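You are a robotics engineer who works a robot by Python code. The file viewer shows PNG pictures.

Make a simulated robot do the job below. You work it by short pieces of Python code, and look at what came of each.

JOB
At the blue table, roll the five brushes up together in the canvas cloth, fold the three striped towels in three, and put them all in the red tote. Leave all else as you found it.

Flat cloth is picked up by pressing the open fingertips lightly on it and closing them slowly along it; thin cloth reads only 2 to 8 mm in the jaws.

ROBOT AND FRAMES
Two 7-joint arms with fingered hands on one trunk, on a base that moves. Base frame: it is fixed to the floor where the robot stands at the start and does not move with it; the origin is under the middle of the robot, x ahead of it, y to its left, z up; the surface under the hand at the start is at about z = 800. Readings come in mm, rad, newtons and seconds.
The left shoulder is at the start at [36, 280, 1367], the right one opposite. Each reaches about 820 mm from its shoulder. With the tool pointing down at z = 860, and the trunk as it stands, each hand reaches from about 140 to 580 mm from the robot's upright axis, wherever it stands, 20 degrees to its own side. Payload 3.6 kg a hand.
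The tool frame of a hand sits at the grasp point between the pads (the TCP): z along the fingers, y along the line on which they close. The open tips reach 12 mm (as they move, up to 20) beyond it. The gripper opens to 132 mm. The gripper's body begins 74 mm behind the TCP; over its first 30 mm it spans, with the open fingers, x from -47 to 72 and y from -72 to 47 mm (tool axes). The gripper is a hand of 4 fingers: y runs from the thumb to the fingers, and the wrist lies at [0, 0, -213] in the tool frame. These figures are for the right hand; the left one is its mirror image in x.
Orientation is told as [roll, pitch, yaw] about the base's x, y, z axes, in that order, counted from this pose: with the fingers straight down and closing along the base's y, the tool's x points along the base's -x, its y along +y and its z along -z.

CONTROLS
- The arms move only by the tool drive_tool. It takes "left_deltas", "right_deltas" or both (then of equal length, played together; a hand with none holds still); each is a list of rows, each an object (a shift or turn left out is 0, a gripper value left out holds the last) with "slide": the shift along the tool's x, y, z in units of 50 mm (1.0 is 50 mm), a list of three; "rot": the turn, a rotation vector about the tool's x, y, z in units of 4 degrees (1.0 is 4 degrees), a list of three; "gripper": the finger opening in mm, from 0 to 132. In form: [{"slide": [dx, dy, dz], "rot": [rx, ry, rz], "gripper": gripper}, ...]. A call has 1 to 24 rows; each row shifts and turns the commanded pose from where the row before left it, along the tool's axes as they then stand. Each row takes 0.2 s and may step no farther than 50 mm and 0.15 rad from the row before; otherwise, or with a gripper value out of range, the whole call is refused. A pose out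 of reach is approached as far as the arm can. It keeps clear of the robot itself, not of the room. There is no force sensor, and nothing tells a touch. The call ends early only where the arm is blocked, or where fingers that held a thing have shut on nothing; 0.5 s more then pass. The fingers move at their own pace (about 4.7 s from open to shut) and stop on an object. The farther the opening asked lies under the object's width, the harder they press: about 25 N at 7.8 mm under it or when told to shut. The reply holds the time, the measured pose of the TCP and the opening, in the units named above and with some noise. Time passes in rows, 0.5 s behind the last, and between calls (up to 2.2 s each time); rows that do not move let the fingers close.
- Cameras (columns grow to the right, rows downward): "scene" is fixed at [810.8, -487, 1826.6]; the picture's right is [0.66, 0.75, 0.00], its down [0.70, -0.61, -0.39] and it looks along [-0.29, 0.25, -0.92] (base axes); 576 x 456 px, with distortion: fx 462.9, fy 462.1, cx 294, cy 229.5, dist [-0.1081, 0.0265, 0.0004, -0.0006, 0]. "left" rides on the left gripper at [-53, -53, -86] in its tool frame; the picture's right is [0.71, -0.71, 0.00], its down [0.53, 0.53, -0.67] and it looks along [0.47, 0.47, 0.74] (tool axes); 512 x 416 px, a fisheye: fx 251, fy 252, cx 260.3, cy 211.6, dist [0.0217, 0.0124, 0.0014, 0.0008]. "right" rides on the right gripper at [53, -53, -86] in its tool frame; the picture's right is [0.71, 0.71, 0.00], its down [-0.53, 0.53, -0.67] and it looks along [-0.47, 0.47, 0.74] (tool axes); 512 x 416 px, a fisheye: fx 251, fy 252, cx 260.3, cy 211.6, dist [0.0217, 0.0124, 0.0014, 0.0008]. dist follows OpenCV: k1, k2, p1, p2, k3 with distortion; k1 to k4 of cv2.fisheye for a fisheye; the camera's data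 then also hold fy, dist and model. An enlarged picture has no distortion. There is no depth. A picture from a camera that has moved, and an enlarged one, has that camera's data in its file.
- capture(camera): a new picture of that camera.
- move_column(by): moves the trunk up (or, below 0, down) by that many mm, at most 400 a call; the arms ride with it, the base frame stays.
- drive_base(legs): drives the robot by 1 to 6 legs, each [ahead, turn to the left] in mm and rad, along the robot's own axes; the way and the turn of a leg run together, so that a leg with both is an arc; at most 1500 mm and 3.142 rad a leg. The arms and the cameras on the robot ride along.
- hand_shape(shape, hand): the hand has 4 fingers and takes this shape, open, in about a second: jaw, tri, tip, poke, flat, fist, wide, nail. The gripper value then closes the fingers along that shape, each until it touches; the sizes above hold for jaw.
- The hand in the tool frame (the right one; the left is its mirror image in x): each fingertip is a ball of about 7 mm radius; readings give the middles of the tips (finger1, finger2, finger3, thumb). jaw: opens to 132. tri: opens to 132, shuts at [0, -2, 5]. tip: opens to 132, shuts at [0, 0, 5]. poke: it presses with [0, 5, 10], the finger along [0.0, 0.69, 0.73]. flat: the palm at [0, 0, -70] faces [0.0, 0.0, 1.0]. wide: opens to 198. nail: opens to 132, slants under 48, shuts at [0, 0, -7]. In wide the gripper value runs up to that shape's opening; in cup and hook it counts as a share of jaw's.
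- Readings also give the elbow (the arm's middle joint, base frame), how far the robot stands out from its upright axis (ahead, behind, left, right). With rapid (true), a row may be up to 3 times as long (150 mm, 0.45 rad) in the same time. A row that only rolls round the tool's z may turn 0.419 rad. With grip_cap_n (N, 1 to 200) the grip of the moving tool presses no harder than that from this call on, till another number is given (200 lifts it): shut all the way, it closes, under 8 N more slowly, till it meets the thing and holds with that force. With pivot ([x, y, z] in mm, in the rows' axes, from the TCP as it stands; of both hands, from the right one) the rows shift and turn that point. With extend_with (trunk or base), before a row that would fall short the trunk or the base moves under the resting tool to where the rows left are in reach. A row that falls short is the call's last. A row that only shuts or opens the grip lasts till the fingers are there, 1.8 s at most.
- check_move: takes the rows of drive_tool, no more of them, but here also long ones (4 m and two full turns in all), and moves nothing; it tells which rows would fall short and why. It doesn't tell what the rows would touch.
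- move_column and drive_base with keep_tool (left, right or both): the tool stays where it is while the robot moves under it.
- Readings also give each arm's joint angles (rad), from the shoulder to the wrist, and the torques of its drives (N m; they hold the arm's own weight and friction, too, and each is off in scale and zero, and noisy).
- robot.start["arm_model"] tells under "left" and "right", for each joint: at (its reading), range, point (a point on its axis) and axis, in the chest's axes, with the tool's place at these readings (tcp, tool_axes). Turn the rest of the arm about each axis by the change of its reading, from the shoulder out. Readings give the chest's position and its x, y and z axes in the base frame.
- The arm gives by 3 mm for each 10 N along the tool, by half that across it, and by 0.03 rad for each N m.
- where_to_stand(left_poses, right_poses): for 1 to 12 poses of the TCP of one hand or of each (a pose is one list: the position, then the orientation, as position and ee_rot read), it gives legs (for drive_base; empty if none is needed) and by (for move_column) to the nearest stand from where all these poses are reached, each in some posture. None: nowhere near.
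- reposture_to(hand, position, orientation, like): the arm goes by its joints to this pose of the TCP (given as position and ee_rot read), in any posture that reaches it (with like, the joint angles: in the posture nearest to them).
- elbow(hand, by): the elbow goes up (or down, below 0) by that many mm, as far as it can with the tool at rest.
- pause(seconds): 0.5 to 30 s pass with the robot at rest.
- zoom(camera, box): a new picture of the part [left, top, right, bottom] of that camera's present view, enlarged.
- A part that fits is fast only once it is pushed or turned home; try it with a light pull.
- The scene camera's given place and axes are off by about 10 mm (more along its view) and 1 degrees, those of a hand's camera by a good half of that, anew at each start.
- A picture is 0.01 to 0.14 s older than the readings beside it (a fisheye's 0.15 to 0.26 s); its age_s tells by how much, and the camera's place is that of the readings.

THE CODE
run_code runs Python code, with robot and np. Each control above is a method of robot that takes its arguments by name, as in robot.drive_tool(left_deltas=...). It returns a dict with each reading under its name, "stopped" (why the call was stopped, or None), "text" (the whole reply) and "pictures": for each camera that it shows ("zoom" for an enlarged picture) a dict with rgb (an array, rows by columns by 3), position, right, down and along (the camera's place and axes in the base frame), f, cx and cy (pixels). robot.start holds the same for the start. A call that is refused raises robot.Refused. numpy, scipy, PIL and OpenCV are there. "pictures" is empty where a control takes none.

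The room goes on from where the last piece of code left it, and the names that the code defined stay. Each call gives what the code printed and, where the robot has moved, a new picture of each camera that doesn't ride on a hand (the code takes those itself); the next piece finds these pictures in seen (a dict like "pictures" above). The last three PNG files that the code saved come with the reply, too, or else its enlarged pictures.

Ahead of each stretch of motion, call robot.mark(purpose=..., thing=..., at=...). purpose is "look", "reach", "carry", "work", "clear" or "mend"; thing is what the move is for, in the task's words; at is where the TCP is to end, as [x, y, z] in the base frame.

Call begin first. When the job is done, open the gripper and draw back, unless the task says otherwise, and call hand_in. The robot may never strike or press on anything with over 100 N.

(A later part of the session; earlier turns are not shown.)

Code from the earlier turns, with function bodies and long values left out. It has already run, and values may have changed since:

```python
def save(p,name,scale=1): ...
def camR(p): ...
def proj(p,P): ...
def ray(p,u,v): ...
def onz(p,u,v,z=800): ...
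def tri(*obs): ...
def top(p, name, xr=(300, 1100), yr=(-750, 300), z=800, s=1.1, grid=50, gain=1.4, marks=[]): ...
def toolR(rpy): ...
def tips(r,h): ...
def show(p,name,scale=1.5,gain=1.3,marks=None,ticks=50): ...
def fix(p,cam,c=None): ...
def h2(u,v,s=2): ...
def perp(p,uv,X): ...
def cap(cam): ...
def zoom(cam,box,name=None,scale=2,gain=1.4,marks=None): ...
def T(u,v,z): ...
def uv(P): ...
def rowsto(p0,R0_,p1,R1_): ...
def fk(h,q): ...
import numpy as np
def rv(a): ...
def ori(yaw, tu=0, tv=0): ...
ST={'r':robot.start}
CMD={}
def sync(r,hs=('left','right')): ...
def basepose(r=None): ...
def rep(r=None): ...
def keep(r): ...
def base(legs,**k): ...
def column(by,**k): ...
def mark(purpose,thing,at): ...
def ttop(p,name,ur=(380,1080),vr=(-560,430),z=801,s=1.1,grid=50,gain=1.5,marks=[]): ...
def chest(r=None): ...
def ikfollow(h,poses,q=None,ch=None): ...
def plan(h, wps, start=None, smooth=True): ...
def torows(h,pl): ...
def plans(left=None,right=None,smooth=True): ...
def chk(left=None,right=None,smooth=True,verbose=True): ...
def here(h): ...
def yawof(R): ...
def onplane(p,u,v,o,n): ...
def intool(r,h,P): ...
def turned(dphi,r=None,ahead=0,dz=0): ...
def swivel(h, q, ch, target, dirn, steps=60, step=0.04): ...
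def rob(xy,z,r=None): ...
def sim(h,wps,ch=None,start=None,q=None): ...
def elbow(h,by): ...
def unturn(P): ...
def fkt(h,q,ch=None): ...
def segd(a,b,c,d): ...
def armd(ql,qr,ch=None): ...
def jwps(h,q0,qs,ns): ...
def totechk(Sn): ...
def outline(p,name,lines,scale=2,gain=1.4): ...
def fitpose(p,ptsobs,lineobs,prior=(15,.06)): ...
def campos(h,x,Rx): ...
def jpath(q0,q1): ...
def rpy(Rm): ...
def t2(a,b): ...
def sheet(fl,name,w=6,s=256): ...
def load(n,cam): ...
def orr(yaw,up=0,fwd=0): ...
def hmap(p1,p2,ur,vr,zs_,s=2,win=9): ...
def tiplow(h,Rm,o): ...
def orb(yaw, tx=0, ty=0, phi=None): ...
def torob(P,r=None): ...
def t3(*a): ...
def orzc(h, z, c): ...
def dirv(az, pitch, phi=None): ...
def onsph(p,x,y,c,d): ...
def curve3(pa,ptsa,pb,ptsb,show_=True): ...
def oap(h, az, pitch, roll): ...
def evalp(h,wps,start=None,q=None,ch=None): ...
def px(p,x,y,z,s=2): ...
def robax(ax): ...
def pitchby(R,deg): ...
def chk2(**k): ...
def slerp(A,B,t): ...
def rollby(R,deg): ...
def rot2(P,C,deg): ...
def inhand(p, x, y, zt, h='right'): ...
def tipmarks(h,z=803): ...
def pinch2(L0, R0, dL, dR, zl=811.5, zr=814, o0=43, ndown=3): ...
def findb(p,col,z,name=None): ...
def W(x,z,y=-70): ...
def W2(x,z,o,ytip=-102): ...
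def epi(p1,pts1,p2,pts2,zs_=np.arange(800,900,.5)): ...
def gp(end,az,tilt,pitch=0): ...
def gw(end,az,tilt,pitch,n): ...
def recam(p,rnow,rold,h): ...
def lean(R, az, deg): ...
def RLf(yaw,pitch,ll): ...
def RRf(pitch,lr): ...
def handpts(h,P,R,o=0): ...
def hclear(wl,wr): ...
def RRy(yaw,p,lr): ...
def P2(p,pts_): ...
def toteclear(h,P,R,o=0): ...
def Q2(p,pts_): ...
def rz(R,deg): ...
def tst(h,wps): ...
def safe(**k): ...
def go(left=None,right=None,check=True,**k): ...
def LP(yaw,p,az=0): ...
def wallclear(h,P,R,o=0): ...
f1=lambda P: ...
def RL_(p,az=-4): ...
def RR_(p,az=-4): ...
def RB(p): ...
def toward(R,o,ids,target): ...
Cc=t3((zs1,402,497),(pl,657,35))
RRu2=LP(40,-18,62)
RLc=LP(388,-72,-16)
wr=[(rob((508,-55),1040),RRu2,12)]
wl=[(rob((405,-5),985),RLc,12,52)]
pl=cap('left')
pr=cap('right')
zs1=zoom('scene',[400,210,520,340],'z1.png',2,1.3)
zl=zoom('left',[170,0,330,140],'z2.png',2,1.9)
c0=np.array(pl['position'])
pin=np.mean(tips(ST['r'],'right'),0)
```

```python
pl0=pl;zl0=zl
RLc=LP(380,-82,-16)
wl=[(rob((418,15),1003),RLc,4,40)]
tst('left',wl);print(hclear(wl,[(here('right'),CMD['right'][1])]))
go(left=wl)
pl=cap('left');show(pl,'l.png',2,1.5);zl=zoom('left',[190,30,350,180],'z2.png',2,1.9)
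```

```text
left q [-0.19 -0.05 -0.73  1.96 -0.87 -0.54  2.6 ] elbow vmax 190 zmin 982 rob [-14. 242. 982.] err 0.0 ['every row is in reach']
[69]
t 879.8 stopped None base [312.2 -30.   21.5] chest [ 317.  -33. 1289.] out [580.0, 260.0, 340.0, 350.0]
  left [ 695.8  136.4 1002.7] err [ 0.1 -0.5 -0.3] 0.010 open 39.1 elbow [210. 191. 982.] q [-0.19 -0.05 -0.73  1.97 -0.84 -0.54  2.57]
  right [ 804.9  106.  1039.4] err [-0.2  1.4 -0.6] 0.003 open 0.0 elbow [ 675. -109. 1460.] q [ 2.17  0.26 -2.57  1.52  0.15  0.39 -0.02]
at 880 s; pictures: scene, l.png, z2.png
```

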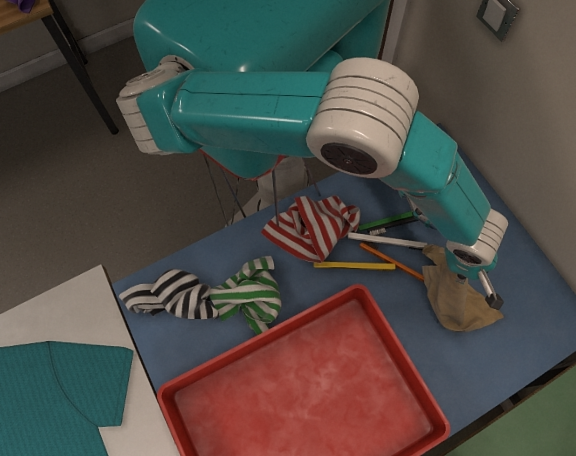

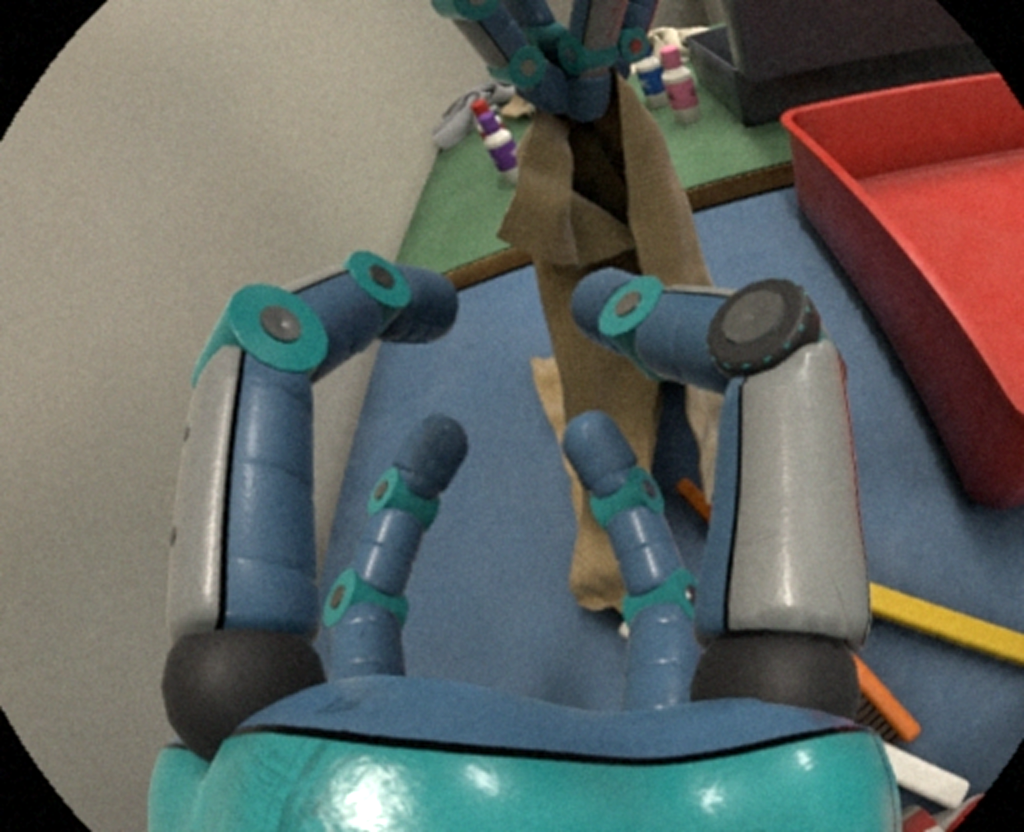

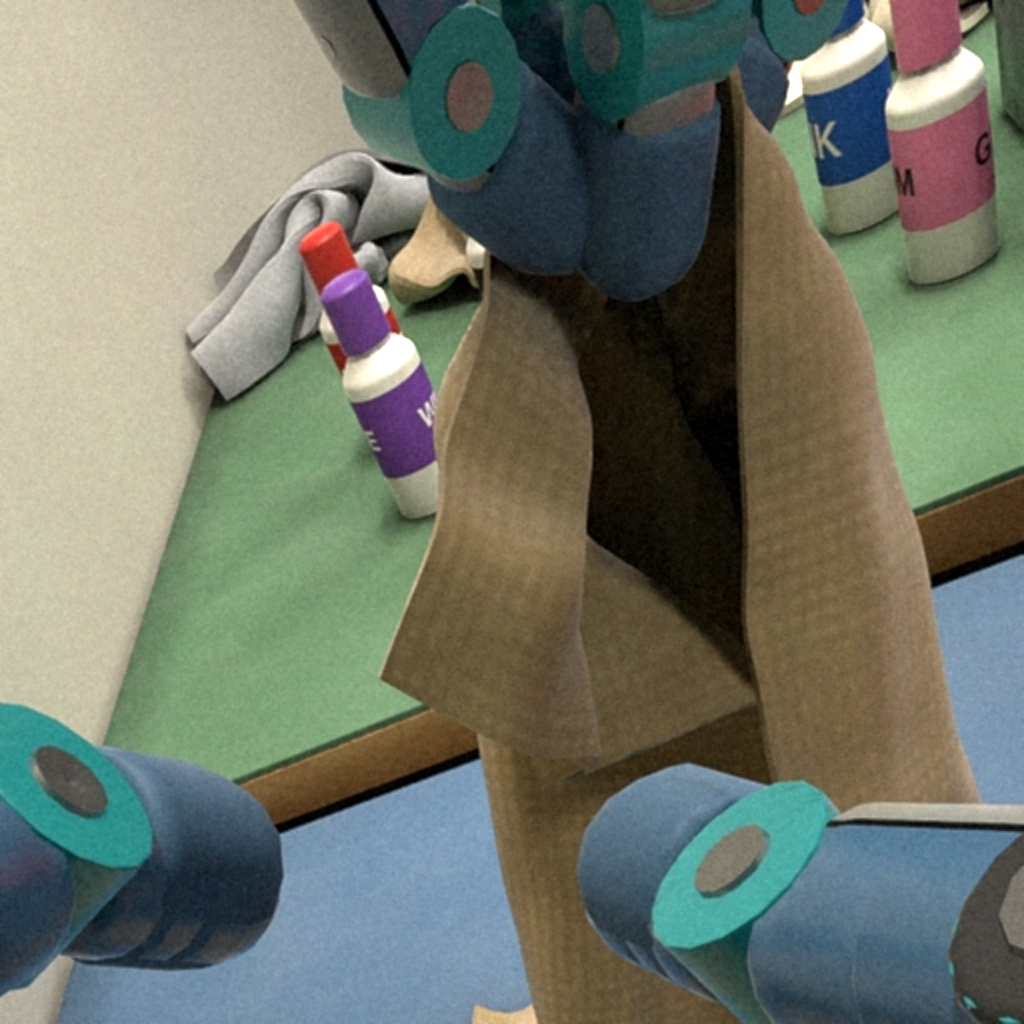

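```python
import inspect
for nm,a,b in [('C',(265,707),(381,678)),('fold',(500,810),(598,752)),('inner',(660,772),(752,700))]:
    r=t3((zl0,)+a,(zl,)+b); print(nm,r)
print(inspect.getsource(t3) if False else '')
s=cap('scene'); show(s,'s.png',2)
l=cap('left'); show(l,'l.png',2)
r_=cap('right'); show(r_,'r.png',2)
print(torob(CMD['left'][0]),torob(CMD['right'][0]))
```

```text
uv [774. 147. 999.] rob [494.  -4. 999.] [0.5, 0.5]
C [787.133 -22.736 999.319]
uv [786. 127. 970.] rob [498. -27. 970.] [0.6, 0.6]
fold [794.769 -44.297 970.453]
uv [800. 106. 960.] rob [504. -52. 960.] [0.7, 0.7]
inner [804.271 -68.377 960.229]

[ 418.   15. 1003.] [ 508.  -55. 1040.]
at 880 s; pictures: s.png, l.png, r.png
```

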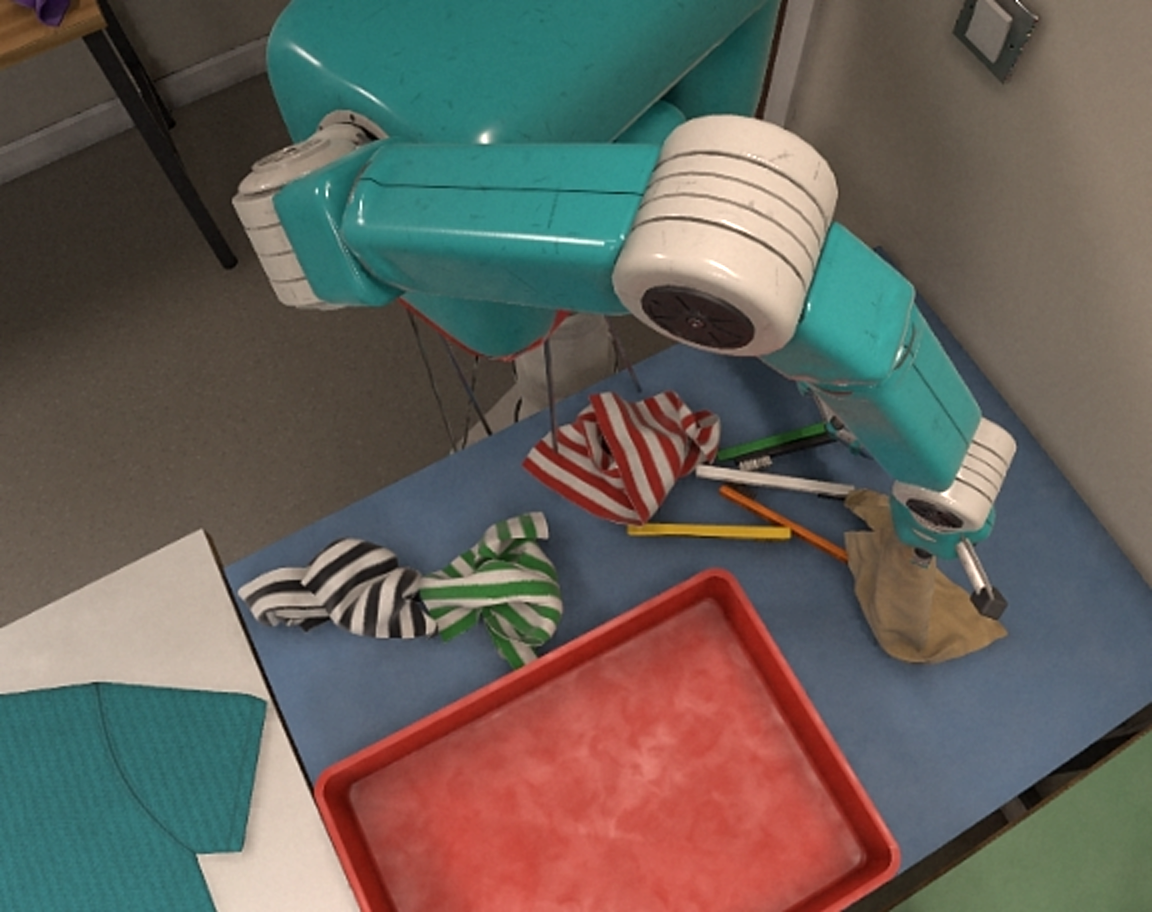

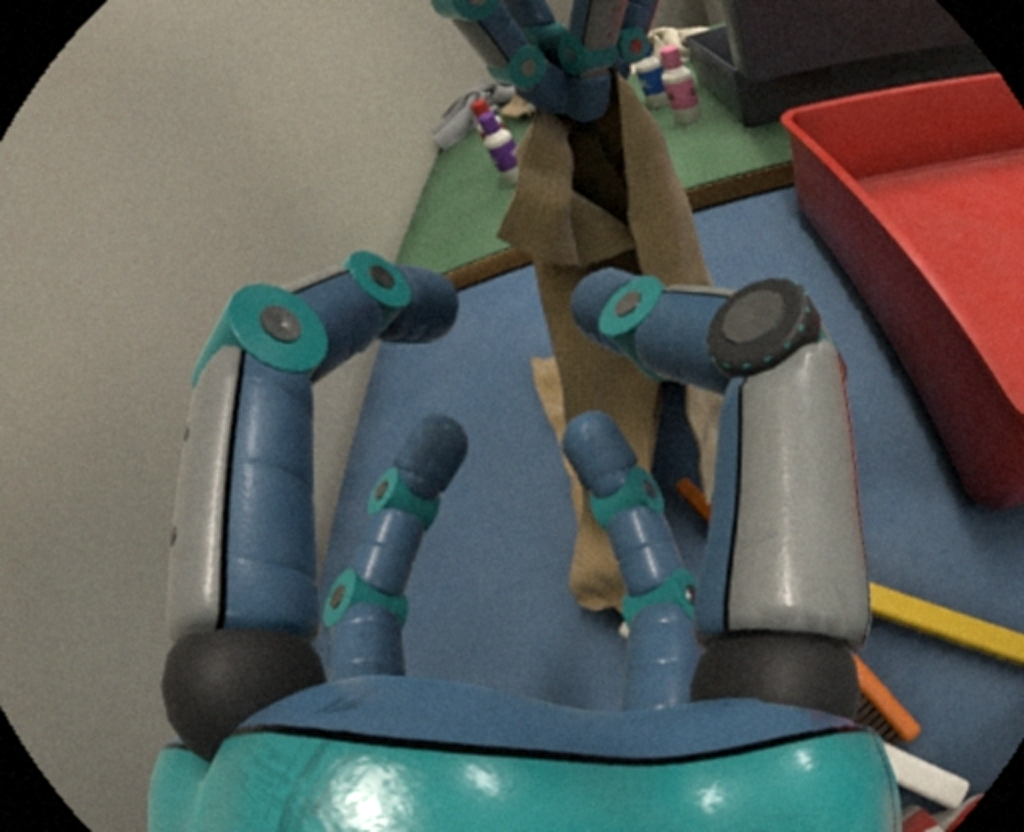

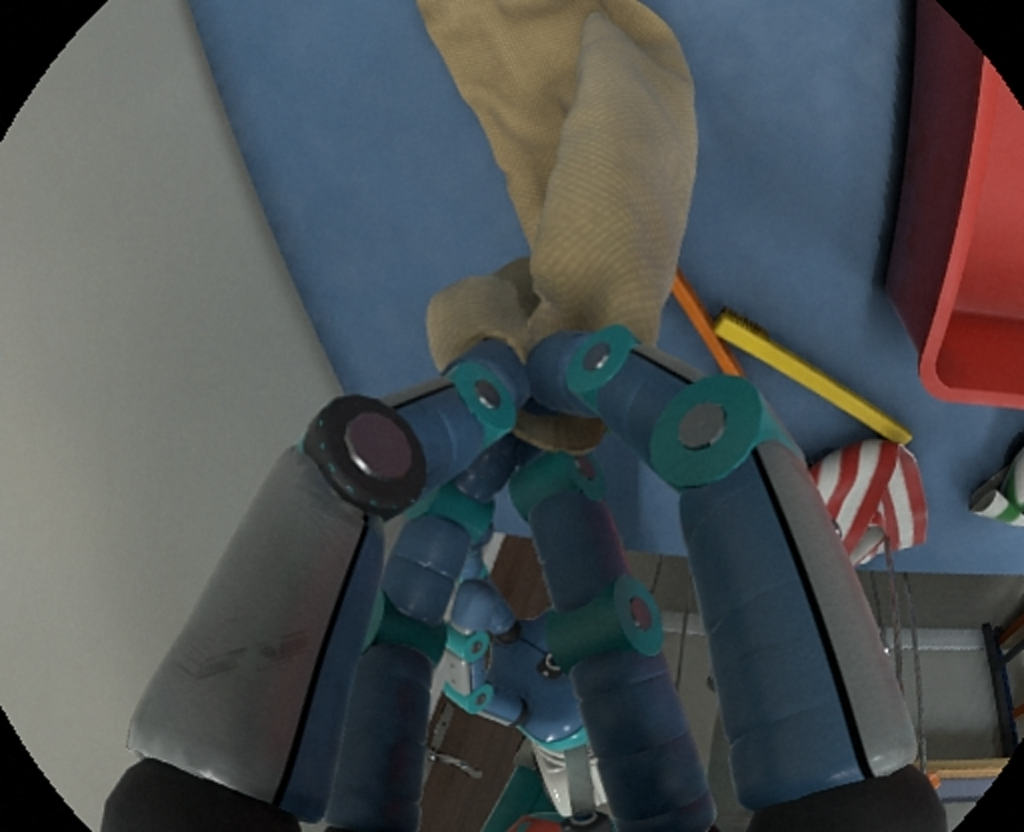

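```python
z1=zoom('left',[210,20,370,180],'z1.png',1.5,1.5)
z2=zoom('right',[190,90,350,250],'z2.png',1.5,1.5)
print(z1['rgb'].shape)
print(ST['r']['text'][:1500])
```

```text
(512, 512, 3)
time: 879.8
left_position: [708.9, -16.2, 1002.7]
left_ee_rot: [-1.169, -1.19, 1.066]
left_opening: 39.1
left_shape: jaw
left_fingertips: [[-26.0, -0.2, 5.4], [-0.1, 27.2, 4.1], [25.6, 0.5, 5.8], [0.2, -25.7, 4.1]]
left_joint angles: [-0.192, -0.049, -0.728, 1.97, -0.836, -0.539, 2.573]
left_joint torques: [2.25, -4.26, -0.36, 5.08, -0.3, 0.44, 0.07]
left_elbow: [246.0, 141.0, 982.0]
right_position: [808.9, -69.3, 1039.4]
right_ee_rot: [-0.206, -0.239, 1.96]
right_opening: 0.0
right_shape: jaw
right_fingertips: [[10.0, -0.2, 7.3], [0.5, 4.8, 9.6], [-7.6, 0.3, 4.5], [0.5, -7.2, 8.1]]
right_joint angles: [2.171, 0.258, -2.574, 1.52, 0.152, 0.386, -0.021]
right_joint torques: [14.23, 4.67, 2.04, -3.62, 0.05, -0.13, 0.11]
right_elbow: [636.0, -251.1, 1460.0]
left joints allow a turn about the tool's z of: [6.283, -0.349]
trunk travel left (down, up): [-566.0, 109.0]
robot x, y, heading: [298.5, -96.3, 0.158]
stands out: [580.0, 260.0, 340.0, 350.0]
chest position: [302.6, -100.5, 1289.3]
chest axes: [[0.9883, 0.1523, -0.0037], [-0.1524, 0.9883, 0.0], [0.0036, 0.0006, 1.0]]
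at 880 s; pictures: z1.png, z2.png
```

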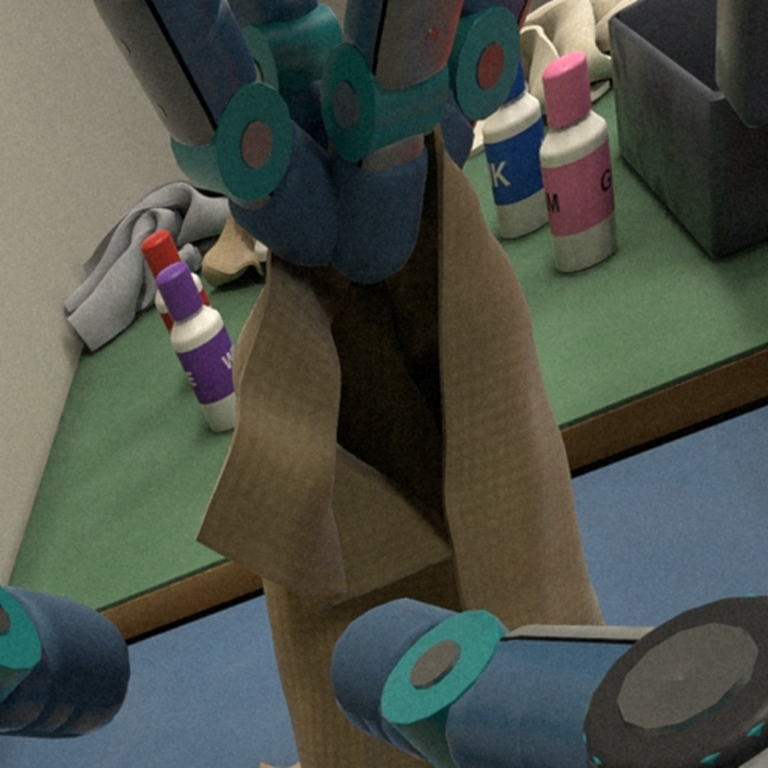

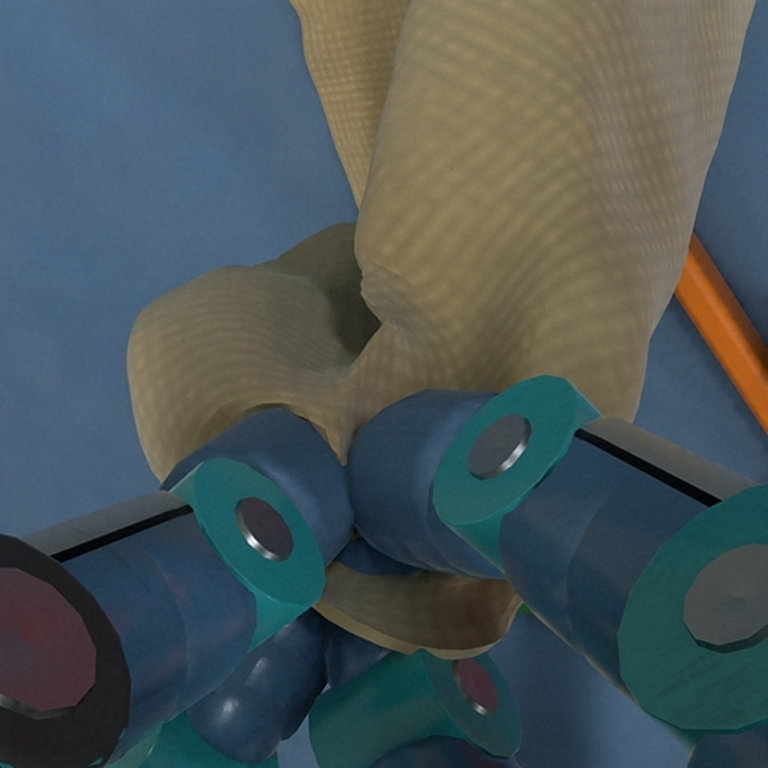

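```python
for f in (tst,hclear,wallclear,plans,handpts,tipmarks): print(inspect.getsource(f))
Cr=np.array([494,-4,999.])
for az in (-50,-60,-70,-78):
  for yaw in (380,405,360):
    d=np.array([np.cos(np.radians(az)),np.sin(np.radians(az))])
    p0=Cr[:2]-25*d; p1=Cr[:2]+15*d
    R=LP(yaw,-82,az)
    w=[(rob(p0,1003),R,8,40),(rob(p1,999),R,3)]
    print(az,yaw,end=' ');tst('left',w)
```

```text
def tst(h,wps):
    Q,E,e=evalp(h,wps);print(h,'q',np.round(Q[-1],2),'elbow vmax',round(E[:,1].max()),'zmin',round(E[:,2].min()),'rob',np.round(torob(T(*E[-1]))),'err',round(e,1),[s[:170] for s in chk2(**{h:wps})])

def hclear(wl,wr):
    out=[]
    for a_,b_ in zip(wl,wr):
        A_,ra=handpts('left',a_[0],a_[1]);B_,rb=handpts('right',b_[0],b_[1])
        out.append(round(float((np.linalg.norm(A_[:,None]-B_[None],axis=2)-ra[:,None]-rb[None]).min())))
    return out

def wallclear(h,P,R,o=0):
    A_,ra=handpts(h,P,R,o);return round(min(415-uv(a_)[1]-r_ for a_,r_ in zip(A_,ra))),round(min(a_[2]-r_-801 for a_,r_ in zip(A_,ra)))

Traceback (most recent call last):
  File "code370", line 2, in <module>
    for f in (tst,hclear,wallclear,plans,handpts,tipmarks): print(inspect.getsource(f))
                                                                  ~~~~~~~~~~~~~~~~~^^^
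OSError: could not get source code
at 880 s; pictures: none, as the robot has not moved
```

```python
Cr=np.array([494,-4,999.])
for az in (-50,-60,-70,-78):
  for yaw in (380,405):
    d=np.array([np.cos(np.radians(az)),np.sin(np.radians(az))])
    p0=Cr[:2]-25*d; p1=Cr[:2]+15*d
    R=LP(yaw,-82,az)
    w=[(rob(p0,1003),R,8,40),(rob(p1,999),R,3)]
    print(az,yaw,end=' ');tst('left',w)
    P=T(*rob(p1,999))
    print('   ',hclear([(P,R)],[CMD['right']]),wallclear('left',T(*rob(p0,1003)),R,40))
R=CMD['left'][1]
for i,t in enumerate([[-26,0,5],[0,26,5],[26,0,5],[0,-26,5]]): print(np.round(torob(CMD['left'][0]+R@np.array(t))-torob(CMD['left'][0])))
```

```text
-50 380 left q [ 0.5   0.46 -0.92  1.67 -0.02 -0.2   2.61] elbow vmax 416 zmin 978 rob [ 197.  379. 1046.] err 0.0 ['every row is in reach']
    [19] (265, 138)
-50 405 left q [ 0.46  0.42 -0.86  1.67  0.22 -0.21  2.75] elbow vmax 405 zmin 978 rob [ 187.  372. 1037.] err 0.0 ['every row is in reach']
    [13] (265, 152)
-60 380 left q [ 0.66  0.57 -1.08  1.59  0.12 -0.    2.65] elbow vmax 453 zmin 978 rob [ 236.  399. 1087.] err 0.0 ['every row is in reach']
    [18] (232, 138)
-60 405 left q [ 0.66  0.57 -1.08  1.6   0.43 -0.    2.77] elbow vmax 453 zmin 978 rob [ 236.  399. 1087.] err 0.0 ['every row is in reach']
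    [16] (232, 152)
-70 380 left q [ 0.83  0.62 -1.26  1.49  0.16  0.23  2.74] elbow vmax 468 zmin 978 rob [ 269.  402. 1127.] err 0.0 ['every row is in reach']
    [17] (203, 138)
-70 405 left q [ 0.9   0.64 -1.37  1.49  0.53  0.26  2.87] elbow vmax 473 zmin 978 rob [ 281.  402. 1143.] err 0.0 ['every row is in reach']
    [18] (203, 152)
-78 380 left q [ 0.94  0.62 -1.38  1.37  0.15  0.43  2.82] elbow vmax 471 zmin 978 rob [ 289.  393. 1150.] err 0.0 ['every row is in reach']
    [16] (183, 138)
-78 405 left q [ 1.05  0.63 -1.56  1.37  0.53  0.47  2.99] elbow vmax 478 zmin 978 rob [ 306.  388. 1177.] err 0.0 ['every row is in reach']
    [20] (183, 152)
[10.  6. 23.]
[ 10.  22. -10.]
[ -1.  -9. -25.]
[ -1. -25.   8.]
at 880 s; pictures: scene
```

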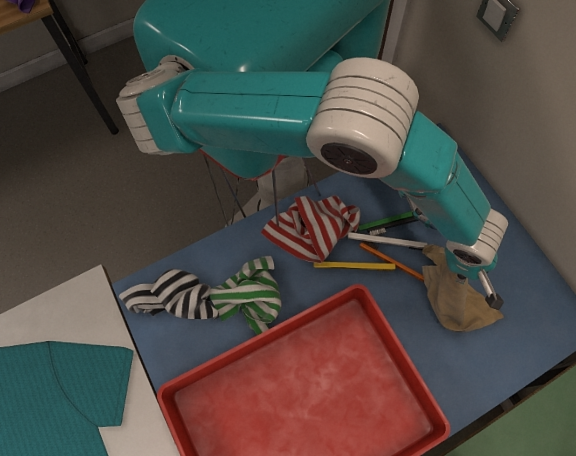

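```python
def rot2(v,d):
    a=np.radians(d);return np.array([v[0]*np.cos(a)-v[1]*np.sin(a),v[0]*np.sin(a)+v[1]*np.cos(a)])
pr=np.array([508,-55.])
for roll,pr2,zr in ((50,(520,-45),1060),(55,(530,-40),1060),(55,(560,-20),1080)):
  Rr=rz(CMD['right'][1],roll)
  Rr2=LP(40+roll+62-62,-18,62)
  print('roll',roll);tst('right',[(rob(pr2,zr),Rr,8)]);tst('right',[(rob(pr2,zr),Rr2,8)])
  Cn=np.array(pr2)+rot2(Cr[:2]-pr,roll);zc=999+zr-1040
  for az in (-20,-28,-34):
   for yaw in (400,):
    d=np.array([np.cos(np.radians(az)),np.sin(np.radians(az))])
    p0=Cn-35*d; p1=Cn+15*d
    R=LP(yaw,-82,az)
    w=[(rob(p0,zc+4),R,8,40),(rob(p1,zc),R,3)]
    print(az,yaw,np.round(Cn),end=' ');tst('left',w)
    P=T(*rob(p1,zc))
    print('   ',hclear([(P,R)]*2,[(T(*rob(pr2,zr)),Rr),(T(*rob(pr2,zr)),Rr2)]))
```

```text
roll 50
right q [ 1.97  0.33 -2.36  1.14 -0.15  0.9  -0.7 ] elbow vmax -116 zmin 1412 rob [ 335. -239. 1412.] err 0.0 ['every row is in reach']
right q [ 2.13  0.34 -2.44  1.45 -0.22  0.47 -0.6 ] elbow vmax -112 zmin 1456 rob [ 316. -230. 1456.] err 0.0 ['every row is in reach']
-20 400 [472. -23.] left q [ 0.02 -0.2  -0.6   1.76 -0.63 -0.5   2.72] elbow vmax 185 zmin 982 rob [ 52. 200. 988.] err 0.0 ['every row is in reach']
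    [20, 13]
-28 400 [472. -23.] left q [ 0.12 -0.03 -0.64  1.79 -0.39 -0.51  2.69] elbow vmax 239 zmin 978 rob [ 82. 249. 984.] err 0.0 ['every row is in reach']
    [22, 15]
-34 400 [472. -23.] left q [ 0.19  0.09 -0.68  1.8  -0.23 -0.49  2.68] elbow vmax 285 zmin 977 rob [106. 283. 988.] err 0.0 ['every row is in reach']
    [23, 16]
roll 55
right q [ 1.93  0.29 -2.34  1.01 -0.17  1.   -0.77] elbow vmax -116 zmin 1395 rob [ 339. -231. 1395.] err 0.0 ['every row is in reach']
right q [ 2.1   0.33 -2.42  1.39 -0.25  0.51 -0.67] elbow vmax -112 zmin 1448 rob [ 320. -230. 1448.] err 0.0 ['every row is in reach']
-20 400 [480. -22.] left q [ 0.04 -0.2  -0.58  1.74 -0.62 -0.5   2.72] elbow vmax 186 zmin 982 rob [ 60. 201. 989.] err 0.0 ['every row is in reach']
    [21, 13]
-28 400 [480. -22.] left q [ 0.14 -0.03 -0.63  1.77 -0.38 -0.5   2.69] elbow vmax 243 zmin 978 rob [ 90. 250. 985.] err 0.0 ['every row is in reach']
    [23, 15]
-34 400 [480. -22.] left q [ 0.21  0.09 -0.67  1.78 -0.21 -0.48  2.68] elbow vmax 289 zmin 977 rob [114. 284. 990.] err 0.0 ['every row is in reach']
    [22, 16]
roll 55
right q [ 1.86  0.17 -2.34  0.67 -0.14  1.21 -0.78] elbow vmax -94 zmin 1361 rob [ 340. -202. 1361.] err 0.0 ['every row is in reach']
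right q [ 2.07  0.27 -2.4   1.18 -0.22  0.66 -0.69] elbow vmax -110 zmin 1433 rob [ 323. -215. 1433.] err 0.0 ['every row is in reach']
-20 400 [510.  -2.] left q [ 0.16 -0.13 -0.53  1.75 -0.48 -0.56  2.68] elbow vmax 209 zmin 979 rob [ 94. 219. 991.] err 0.0 ['every row is in reach']
    [21, 13]
-28 400 [510.  -2.] left q [ 0.24  0.03 -0.58  1.77 -0.25 -0.55  2.66] elbow vmax 270 zmin 978 rob [121. 267. 992.] err 0.0 ['every row is in reach']
    [23, 15]
-34 400 [510.  -2.] left q [ 0.3   0.15 -0.63  1.78 -0.09 -0.51  2.65] elbow vmax 315 zmin 978 rob [ 143.  300. 1000.] err 0.0 ['every row is in reach']
    [22, 16]
at 880 s; pictures: scene
```

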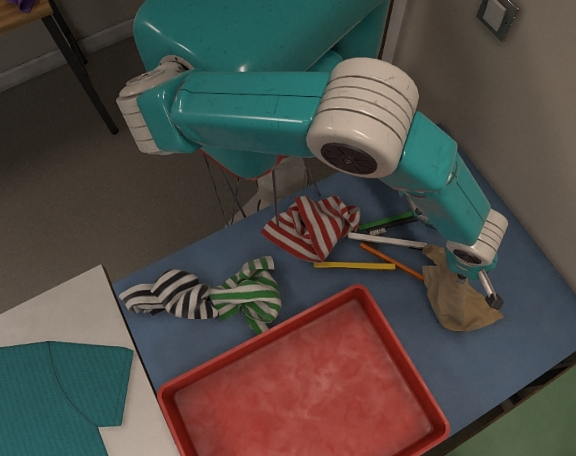

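```python
pr2=np.array([525,-42.]);zr=1062
Rr=rz(CMD['right'][1],50)
Cn=pr2+rot2(Cr[:2]-pr,50);zc=999+zr-1040
az=-28;d=np.array([np.cos(np.radians(az)),np.sin(np.radians(az))])
p0=Cn-45*d
Rl=LP(403,-82,az)
print(Cn,p0)
mark('reach','corner of the canvas cloth',rob(Cn+15*d,zc))
go(left=[(rob(p0,zc+4),Rl,8,42)],right=[(rob(pr2,zr),Rr,8)])
zl1=zoom('left',[180,60,340,220],'z1.png',2,1.5,marks=None)
zr1=zoom('right',[150,70,370,290],'z2.png',1.5,1.5)
```

```text
[476.933 -19.942] [437.2     1.184]
t 881.9 stopped None base [312.2 -30.   21.5] chest [ 317.  -33. 1289.] out [640.0, 260.0, 350.0, 340.0]
  left [ 719.5  129.7 1024.7] err [ 0.8 -1.3 -0.3] 0.003 open 41.0 elbow [239. 225. 977.] q [-0.06  0.01 -0.65  2.01 -0.3  -0.53  2.57]
  right [ 816.2  124.  1061.3] err [ 0.   1.  -0.7] 0.010 open 0.0 elbow [ 727. -145. 1392.] q [ 1.88  0.39 -2.15  1.1  -0.42  0.97 -0.55]
at 883 s; pictures: scene, z1.png, z2.png
```

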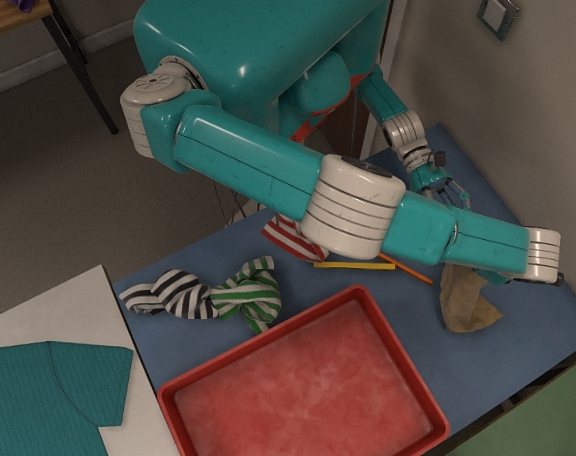

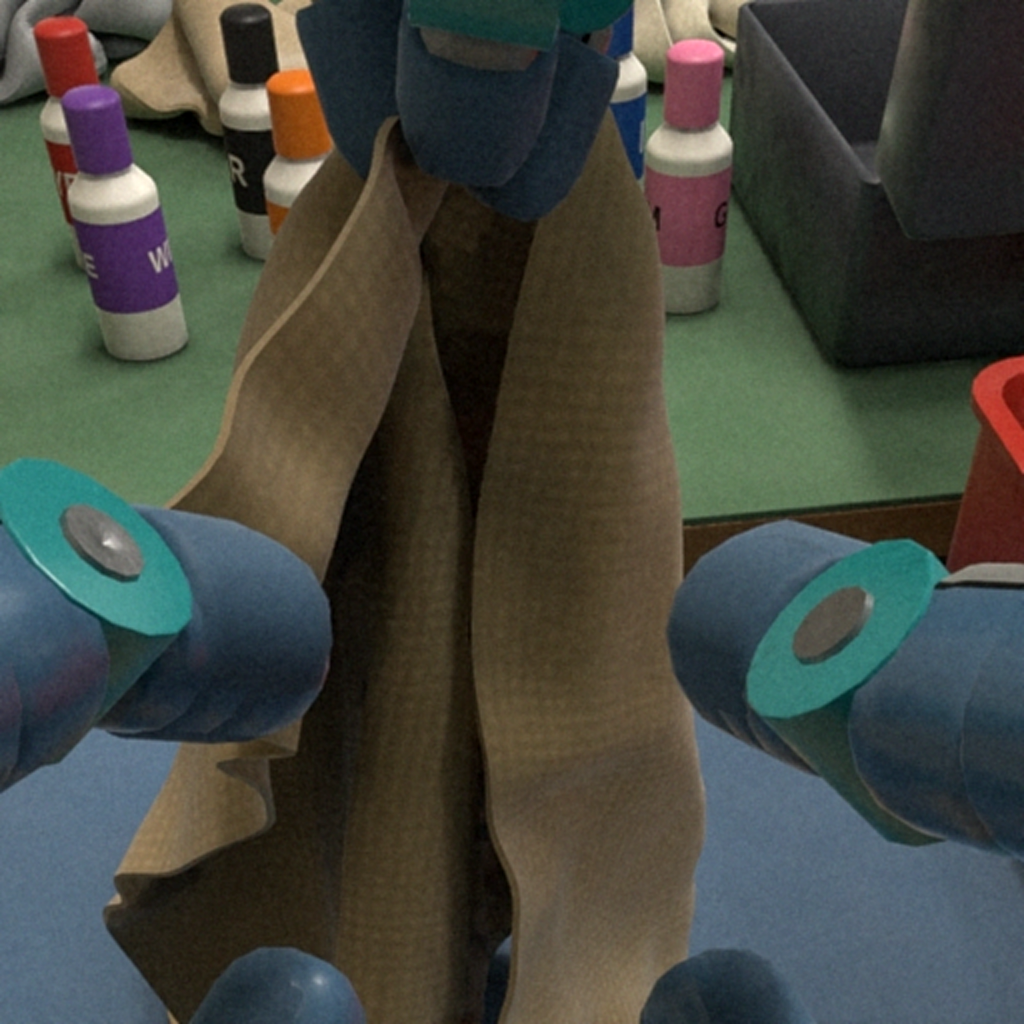

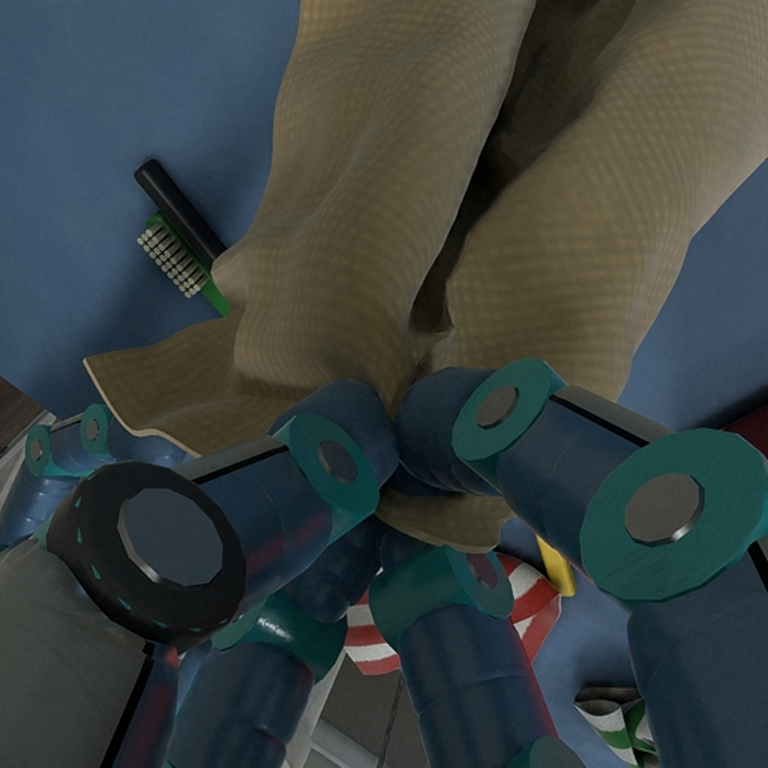

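```python
zl1=zoom('left',[140,60,340,260],'z1.png',2,1.5)
l=cap('left');show(l,'l.png',2)
# ray of C from the right camera
o,dv=ray(zr1,84/1.5,360/1.5) if len(ray(zr1,84/1.5,360/1.5))==2 else (zr1['position'],ray(zr1,84/1.5,360/1.5))
pts=[np.array(o)+np.array(dv)*s_ for s_ in range(110,200,10)]
for p_ in pts: print(np.round(torob(p_)),np.round(np.array(proj(zl1,p_))*2))
```

```text
[ 523.    6. 1058.] [233. 130.]
[ 517.   10. 1051.] [230. 210.]
[ 510.   14. 1045.] [226. 291.]
[ 503.   19. 1039.] [223. 371.]
[ 497.   23. 1033.] [219. 452.]
[ 490.   27. 1026.] [216. 534.]
[ 484.   31. 1020.] [212. 615.]
[ 477.   35. 1014.] [209. 697.]
[ 471.   39. 1007.] [205. 779.]
at 884 s; pictures: z1.png, l.png
```

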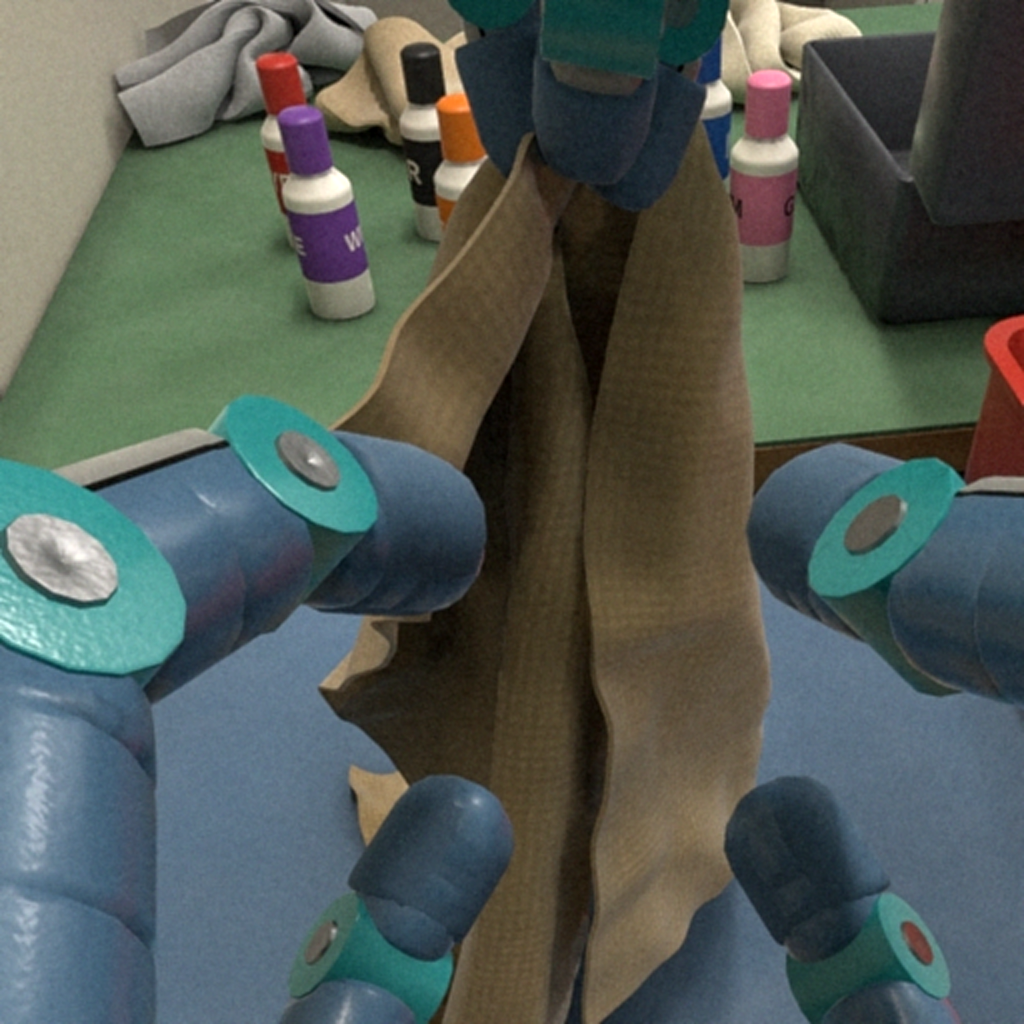

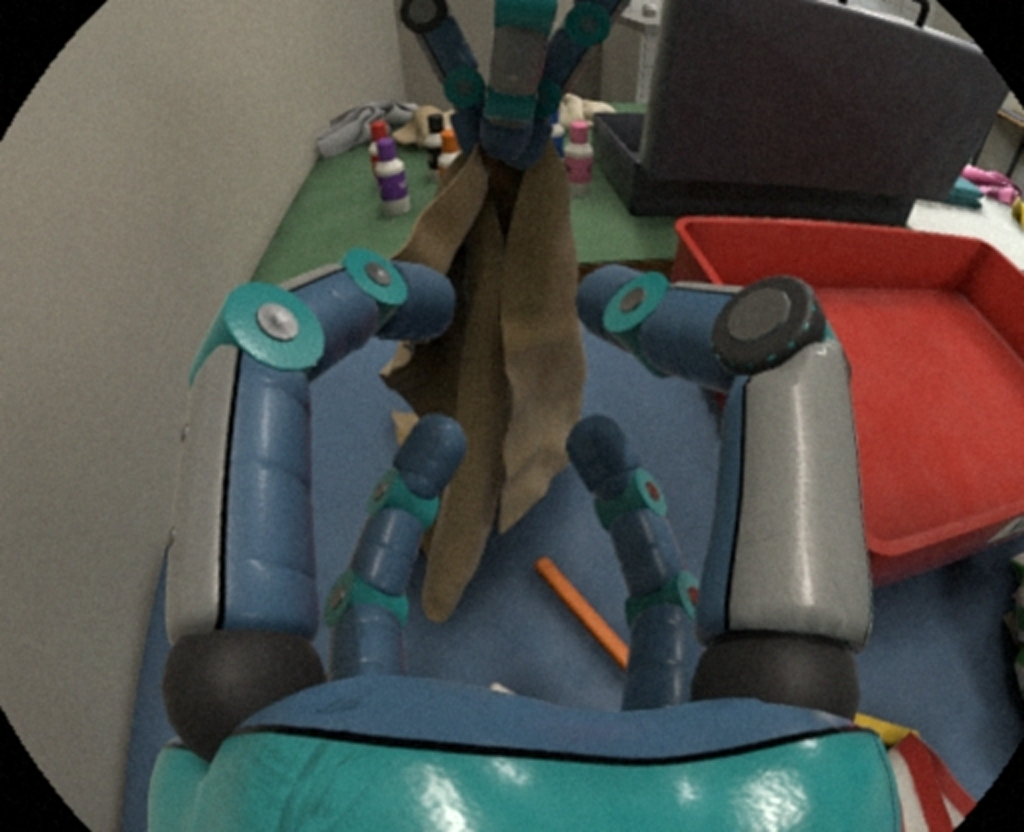

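```python
zr1=zoom('right',[150,130,270,250],'z2.png',2,1.6)
```

```text
at 884 s; pictures: z2.png
```

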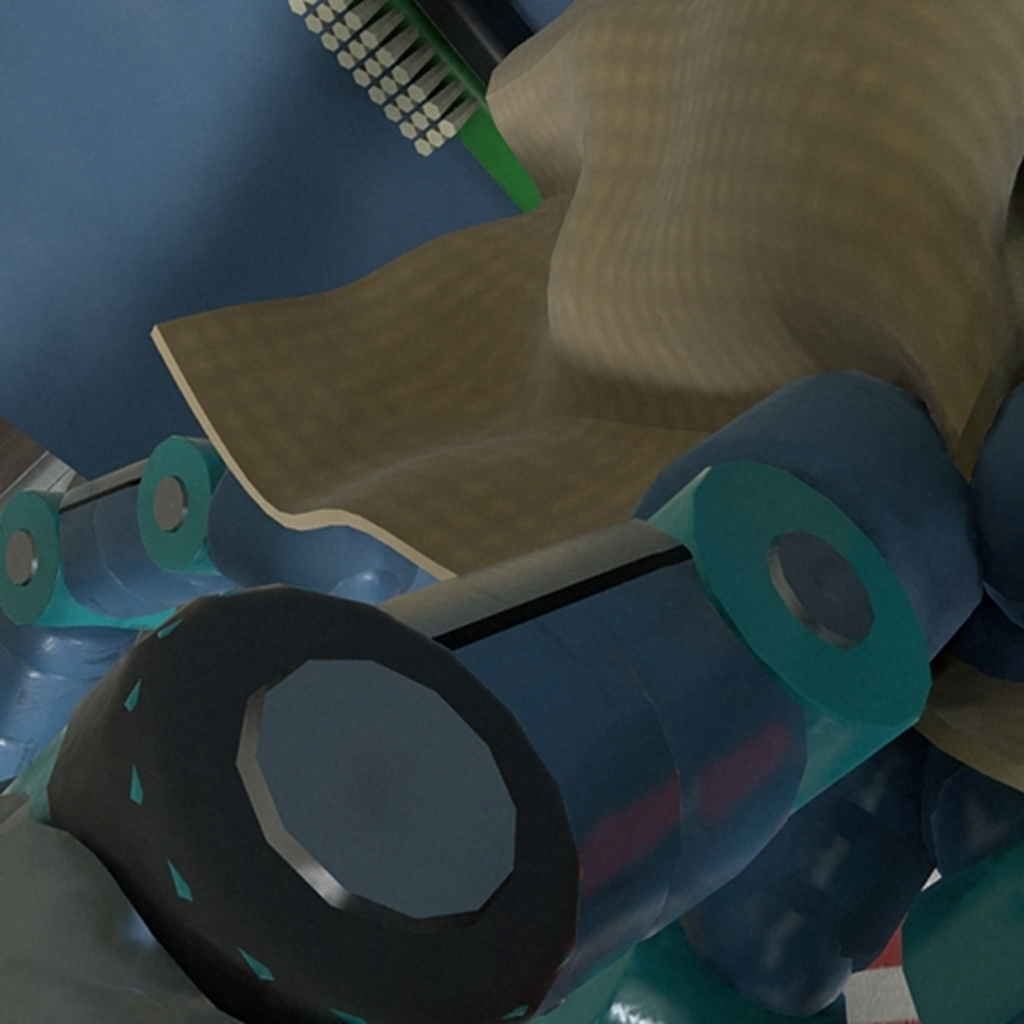

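```python
a1=t3((zr1,285,520),(zl1,373,388))
a2=t3((zr1,345,517),(zl1,398,325))
def rr(p,x,y):
    q=ray(p,*h2(x,y))
    return (np.array(q[0]),np.array(q[1])) if len(q)==2 else (np.array(p['position']),np.array(q))
for pt in [(153,330),(340,292),(432,242),(545,205)]:
    o,dv=rr(zr1,*pt)
    print(pt)
    for s_ in range(140,200,10):
        p_=o+dv*s_;print('  ',np.round(torob(p_)),np.round(np.array(proj(zl1,p_))*2),round(np.linalg.norm(p_-a1)))
```

```text
uv [ 767.  155. 1039.] rob [ 491.    6. 1039.] [2.1, 2.1]
uv [ 775.  152. 1042.] rob [ 497.   -0. 1042.] [2.3, 2.3]
(153, 330)
   [ 503.   18. 1039.] [227. 371.] 17
   [ 496.   22. 1033.] [224. 452.] 18
   [ 490.   26. 1026.] [221. 534.] 24
   [ 483.   31. 1020.] [218. 615.] 32
   [ 477.   35. 1014.] [214. 697.] 41
   [ 470.   39. 1008.] [211. 780.] 50
(340, 292)
   [ 506.    9. 1031.] [308. 401.] 17
   [ 499.   13. 1024.] [310. 478.] 18
   [ 493.   16. 1017.] [313. 554.] 24
   [ 486.   20. 1011.] [315. 630.] 32
   [ 480.   23. 1004.] [317. 705.] 41
   [474.  27. 997.] [320. 780.] 50
(432, 242)
   [ 509.    5. 1026.] [337. 414.] 22
   [ 503.    9. 1019.] [342. 489.] 23
   [ 496.   12. 1012.] [346. 562.] 28
   [ 490.   15. 1005.] [350. 634.] 35
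   [484.  18. 998.] [354. 705.] 44
   [478.  21. 991.] [358. 776.] 53
(545, 205)
   [ 512.   -0. 1021.] [376. 425.] 28
   [ 506.    2. 1014.] [382. 496.] 29
   [ 500.    5. 1006.] [389. 566.] 34
   [494.   8. 999.] [395. 634.] 40
   [488.  11. 991.] [401. 702.] 48
   [482.  14. 984.] [407. 768.] 56
at 884 s; pictures: none, as the robot has not moved
```

```python
R0=CMD['right'][1]
for nm,Rr,p in (('rz35',rz(R0,35),(530,-45)),('own35',LP(40+35,-18,112),(530,-45)),('mix',LP(40+35+22,-15,90),(530,-45))):
    print(nm);tst('right',[(rob(p,1062),Rr,6)])
    rel=Rr@R0.T@(T(*rob((492,25),1028))-CMD['right'][0]);Cn3=torob(T(*rob(p,1062))+rel);print(np.round(Cn3))
    az=-34;d=np.array([np.cos(np.radians(az)),np.sin(np.radians(az))])
    Rl=LP(403,-82,az)
    tst('left',[(rob(Cn3[:2]-45*d,Cn3[2]+4),Rl,6),(rob(Cn3[:2]+15*d,Cn3[2]),Rl,3)])
    print(hclear([(T(*rob(Cn3[:2]+15*d,Cn3[2])),Rl)],[(T(*rob(p,1062)),Rr)]))
```

```text
rz35
right q [ 1.77  0.24 -2.05  0.73 -0.52  1.35 -1.15] elbow vmax -113 zmin 1344 rob [ 348. -226. 1344.] err 0.0 ['every row is in reach']
[ 465.   -9. 1028.]
left q [ 0.14  0.08 -0.64  1.88 -0.12 -0.52  2.59] elbow vmax 281 zmin 977 rob [ 91. 284. 984.] err 0.0 ['every row is in reach']
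[34]
own35
right q [ 1.82  0.42 -2.04  1.08 -0.57  1.01 -1.1 ] elbow vmax -149 zmin 1378 rob [ 347. -273. 1378.] err 0.0 ['every row is in reach']
[ 471.   -3. 1024.]
left q [ 0.15  0.1  -0.63  1.86 -0.11 -0.5   2.59] elbow vmax 288 zmin 977 rob [ 95. 290. 985.] err 0.0 ['every row is in reach']
[32]
mix
right q [ 1.9   0.44 -2.1   1.23 -0.64  0.84 -1.  ] elbow vmax -148 zmin 1394 rob [ 341. -274. 1402.] err 0.0 ['every row is in reach']
[ 476.   -3. 1016.]
left q [ 0.16  0.1  -0.63  1.82 -0.11 -0.47  2.6 ] elbow vmax 289 zmin 977 rob [ 98. 289. 985.] err 0.0 ['every row is in reach']
[30]
at 884 s; pictures: scene
```

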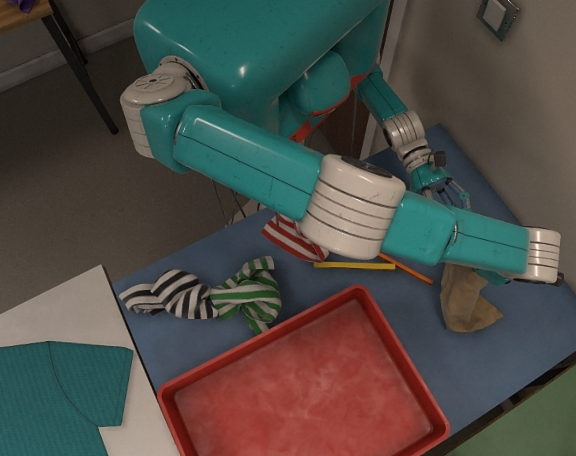

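```python
Rr=LP(78,-18,112)
az=-34;d=np.array([np.cos(np.radians(az)),np.sin(np.radians(az))])
Rl=LP(405,-82,az)
mark('reach','corner of the canvas cloth',rob((482,-12),1024))
go(left=[(rob((433,20),1027),Rl,5,46)],right=[(rob((530,-45),1062),Rr,5)])
zl1=zoom('left',[180,80,340,240],'z1.png',2,1.5)
zr1=zoom('right',[150,110,290,250],'z2.png',2,1.6)
```

```text
t 885.3 stopped None base [312.2 -30.   21.5] chest [ 317.  -33. 1289.] out [610.0, 260.0, 390.0, 350.0]
  left [ 708.4  146.5 1026.7] err [ 0.5 -0.5 -0.3] 0.008 open 44.6 elbow [238. 285. 980.] q [-0.    0.19 -0.65  2.06 -0.09 -0.52  2.59]
  right [ 821.8  123.6 1061.5] err [-0.1  1.6 -0.5] 0.006 open 0.0 elbow [ 736. -158. 1376.] q [ 1.81  0.42 -2.01  1.08 -0.6   1.02 -1.13]
at 886 s; pictures: scene, z1.png, z2.png
```

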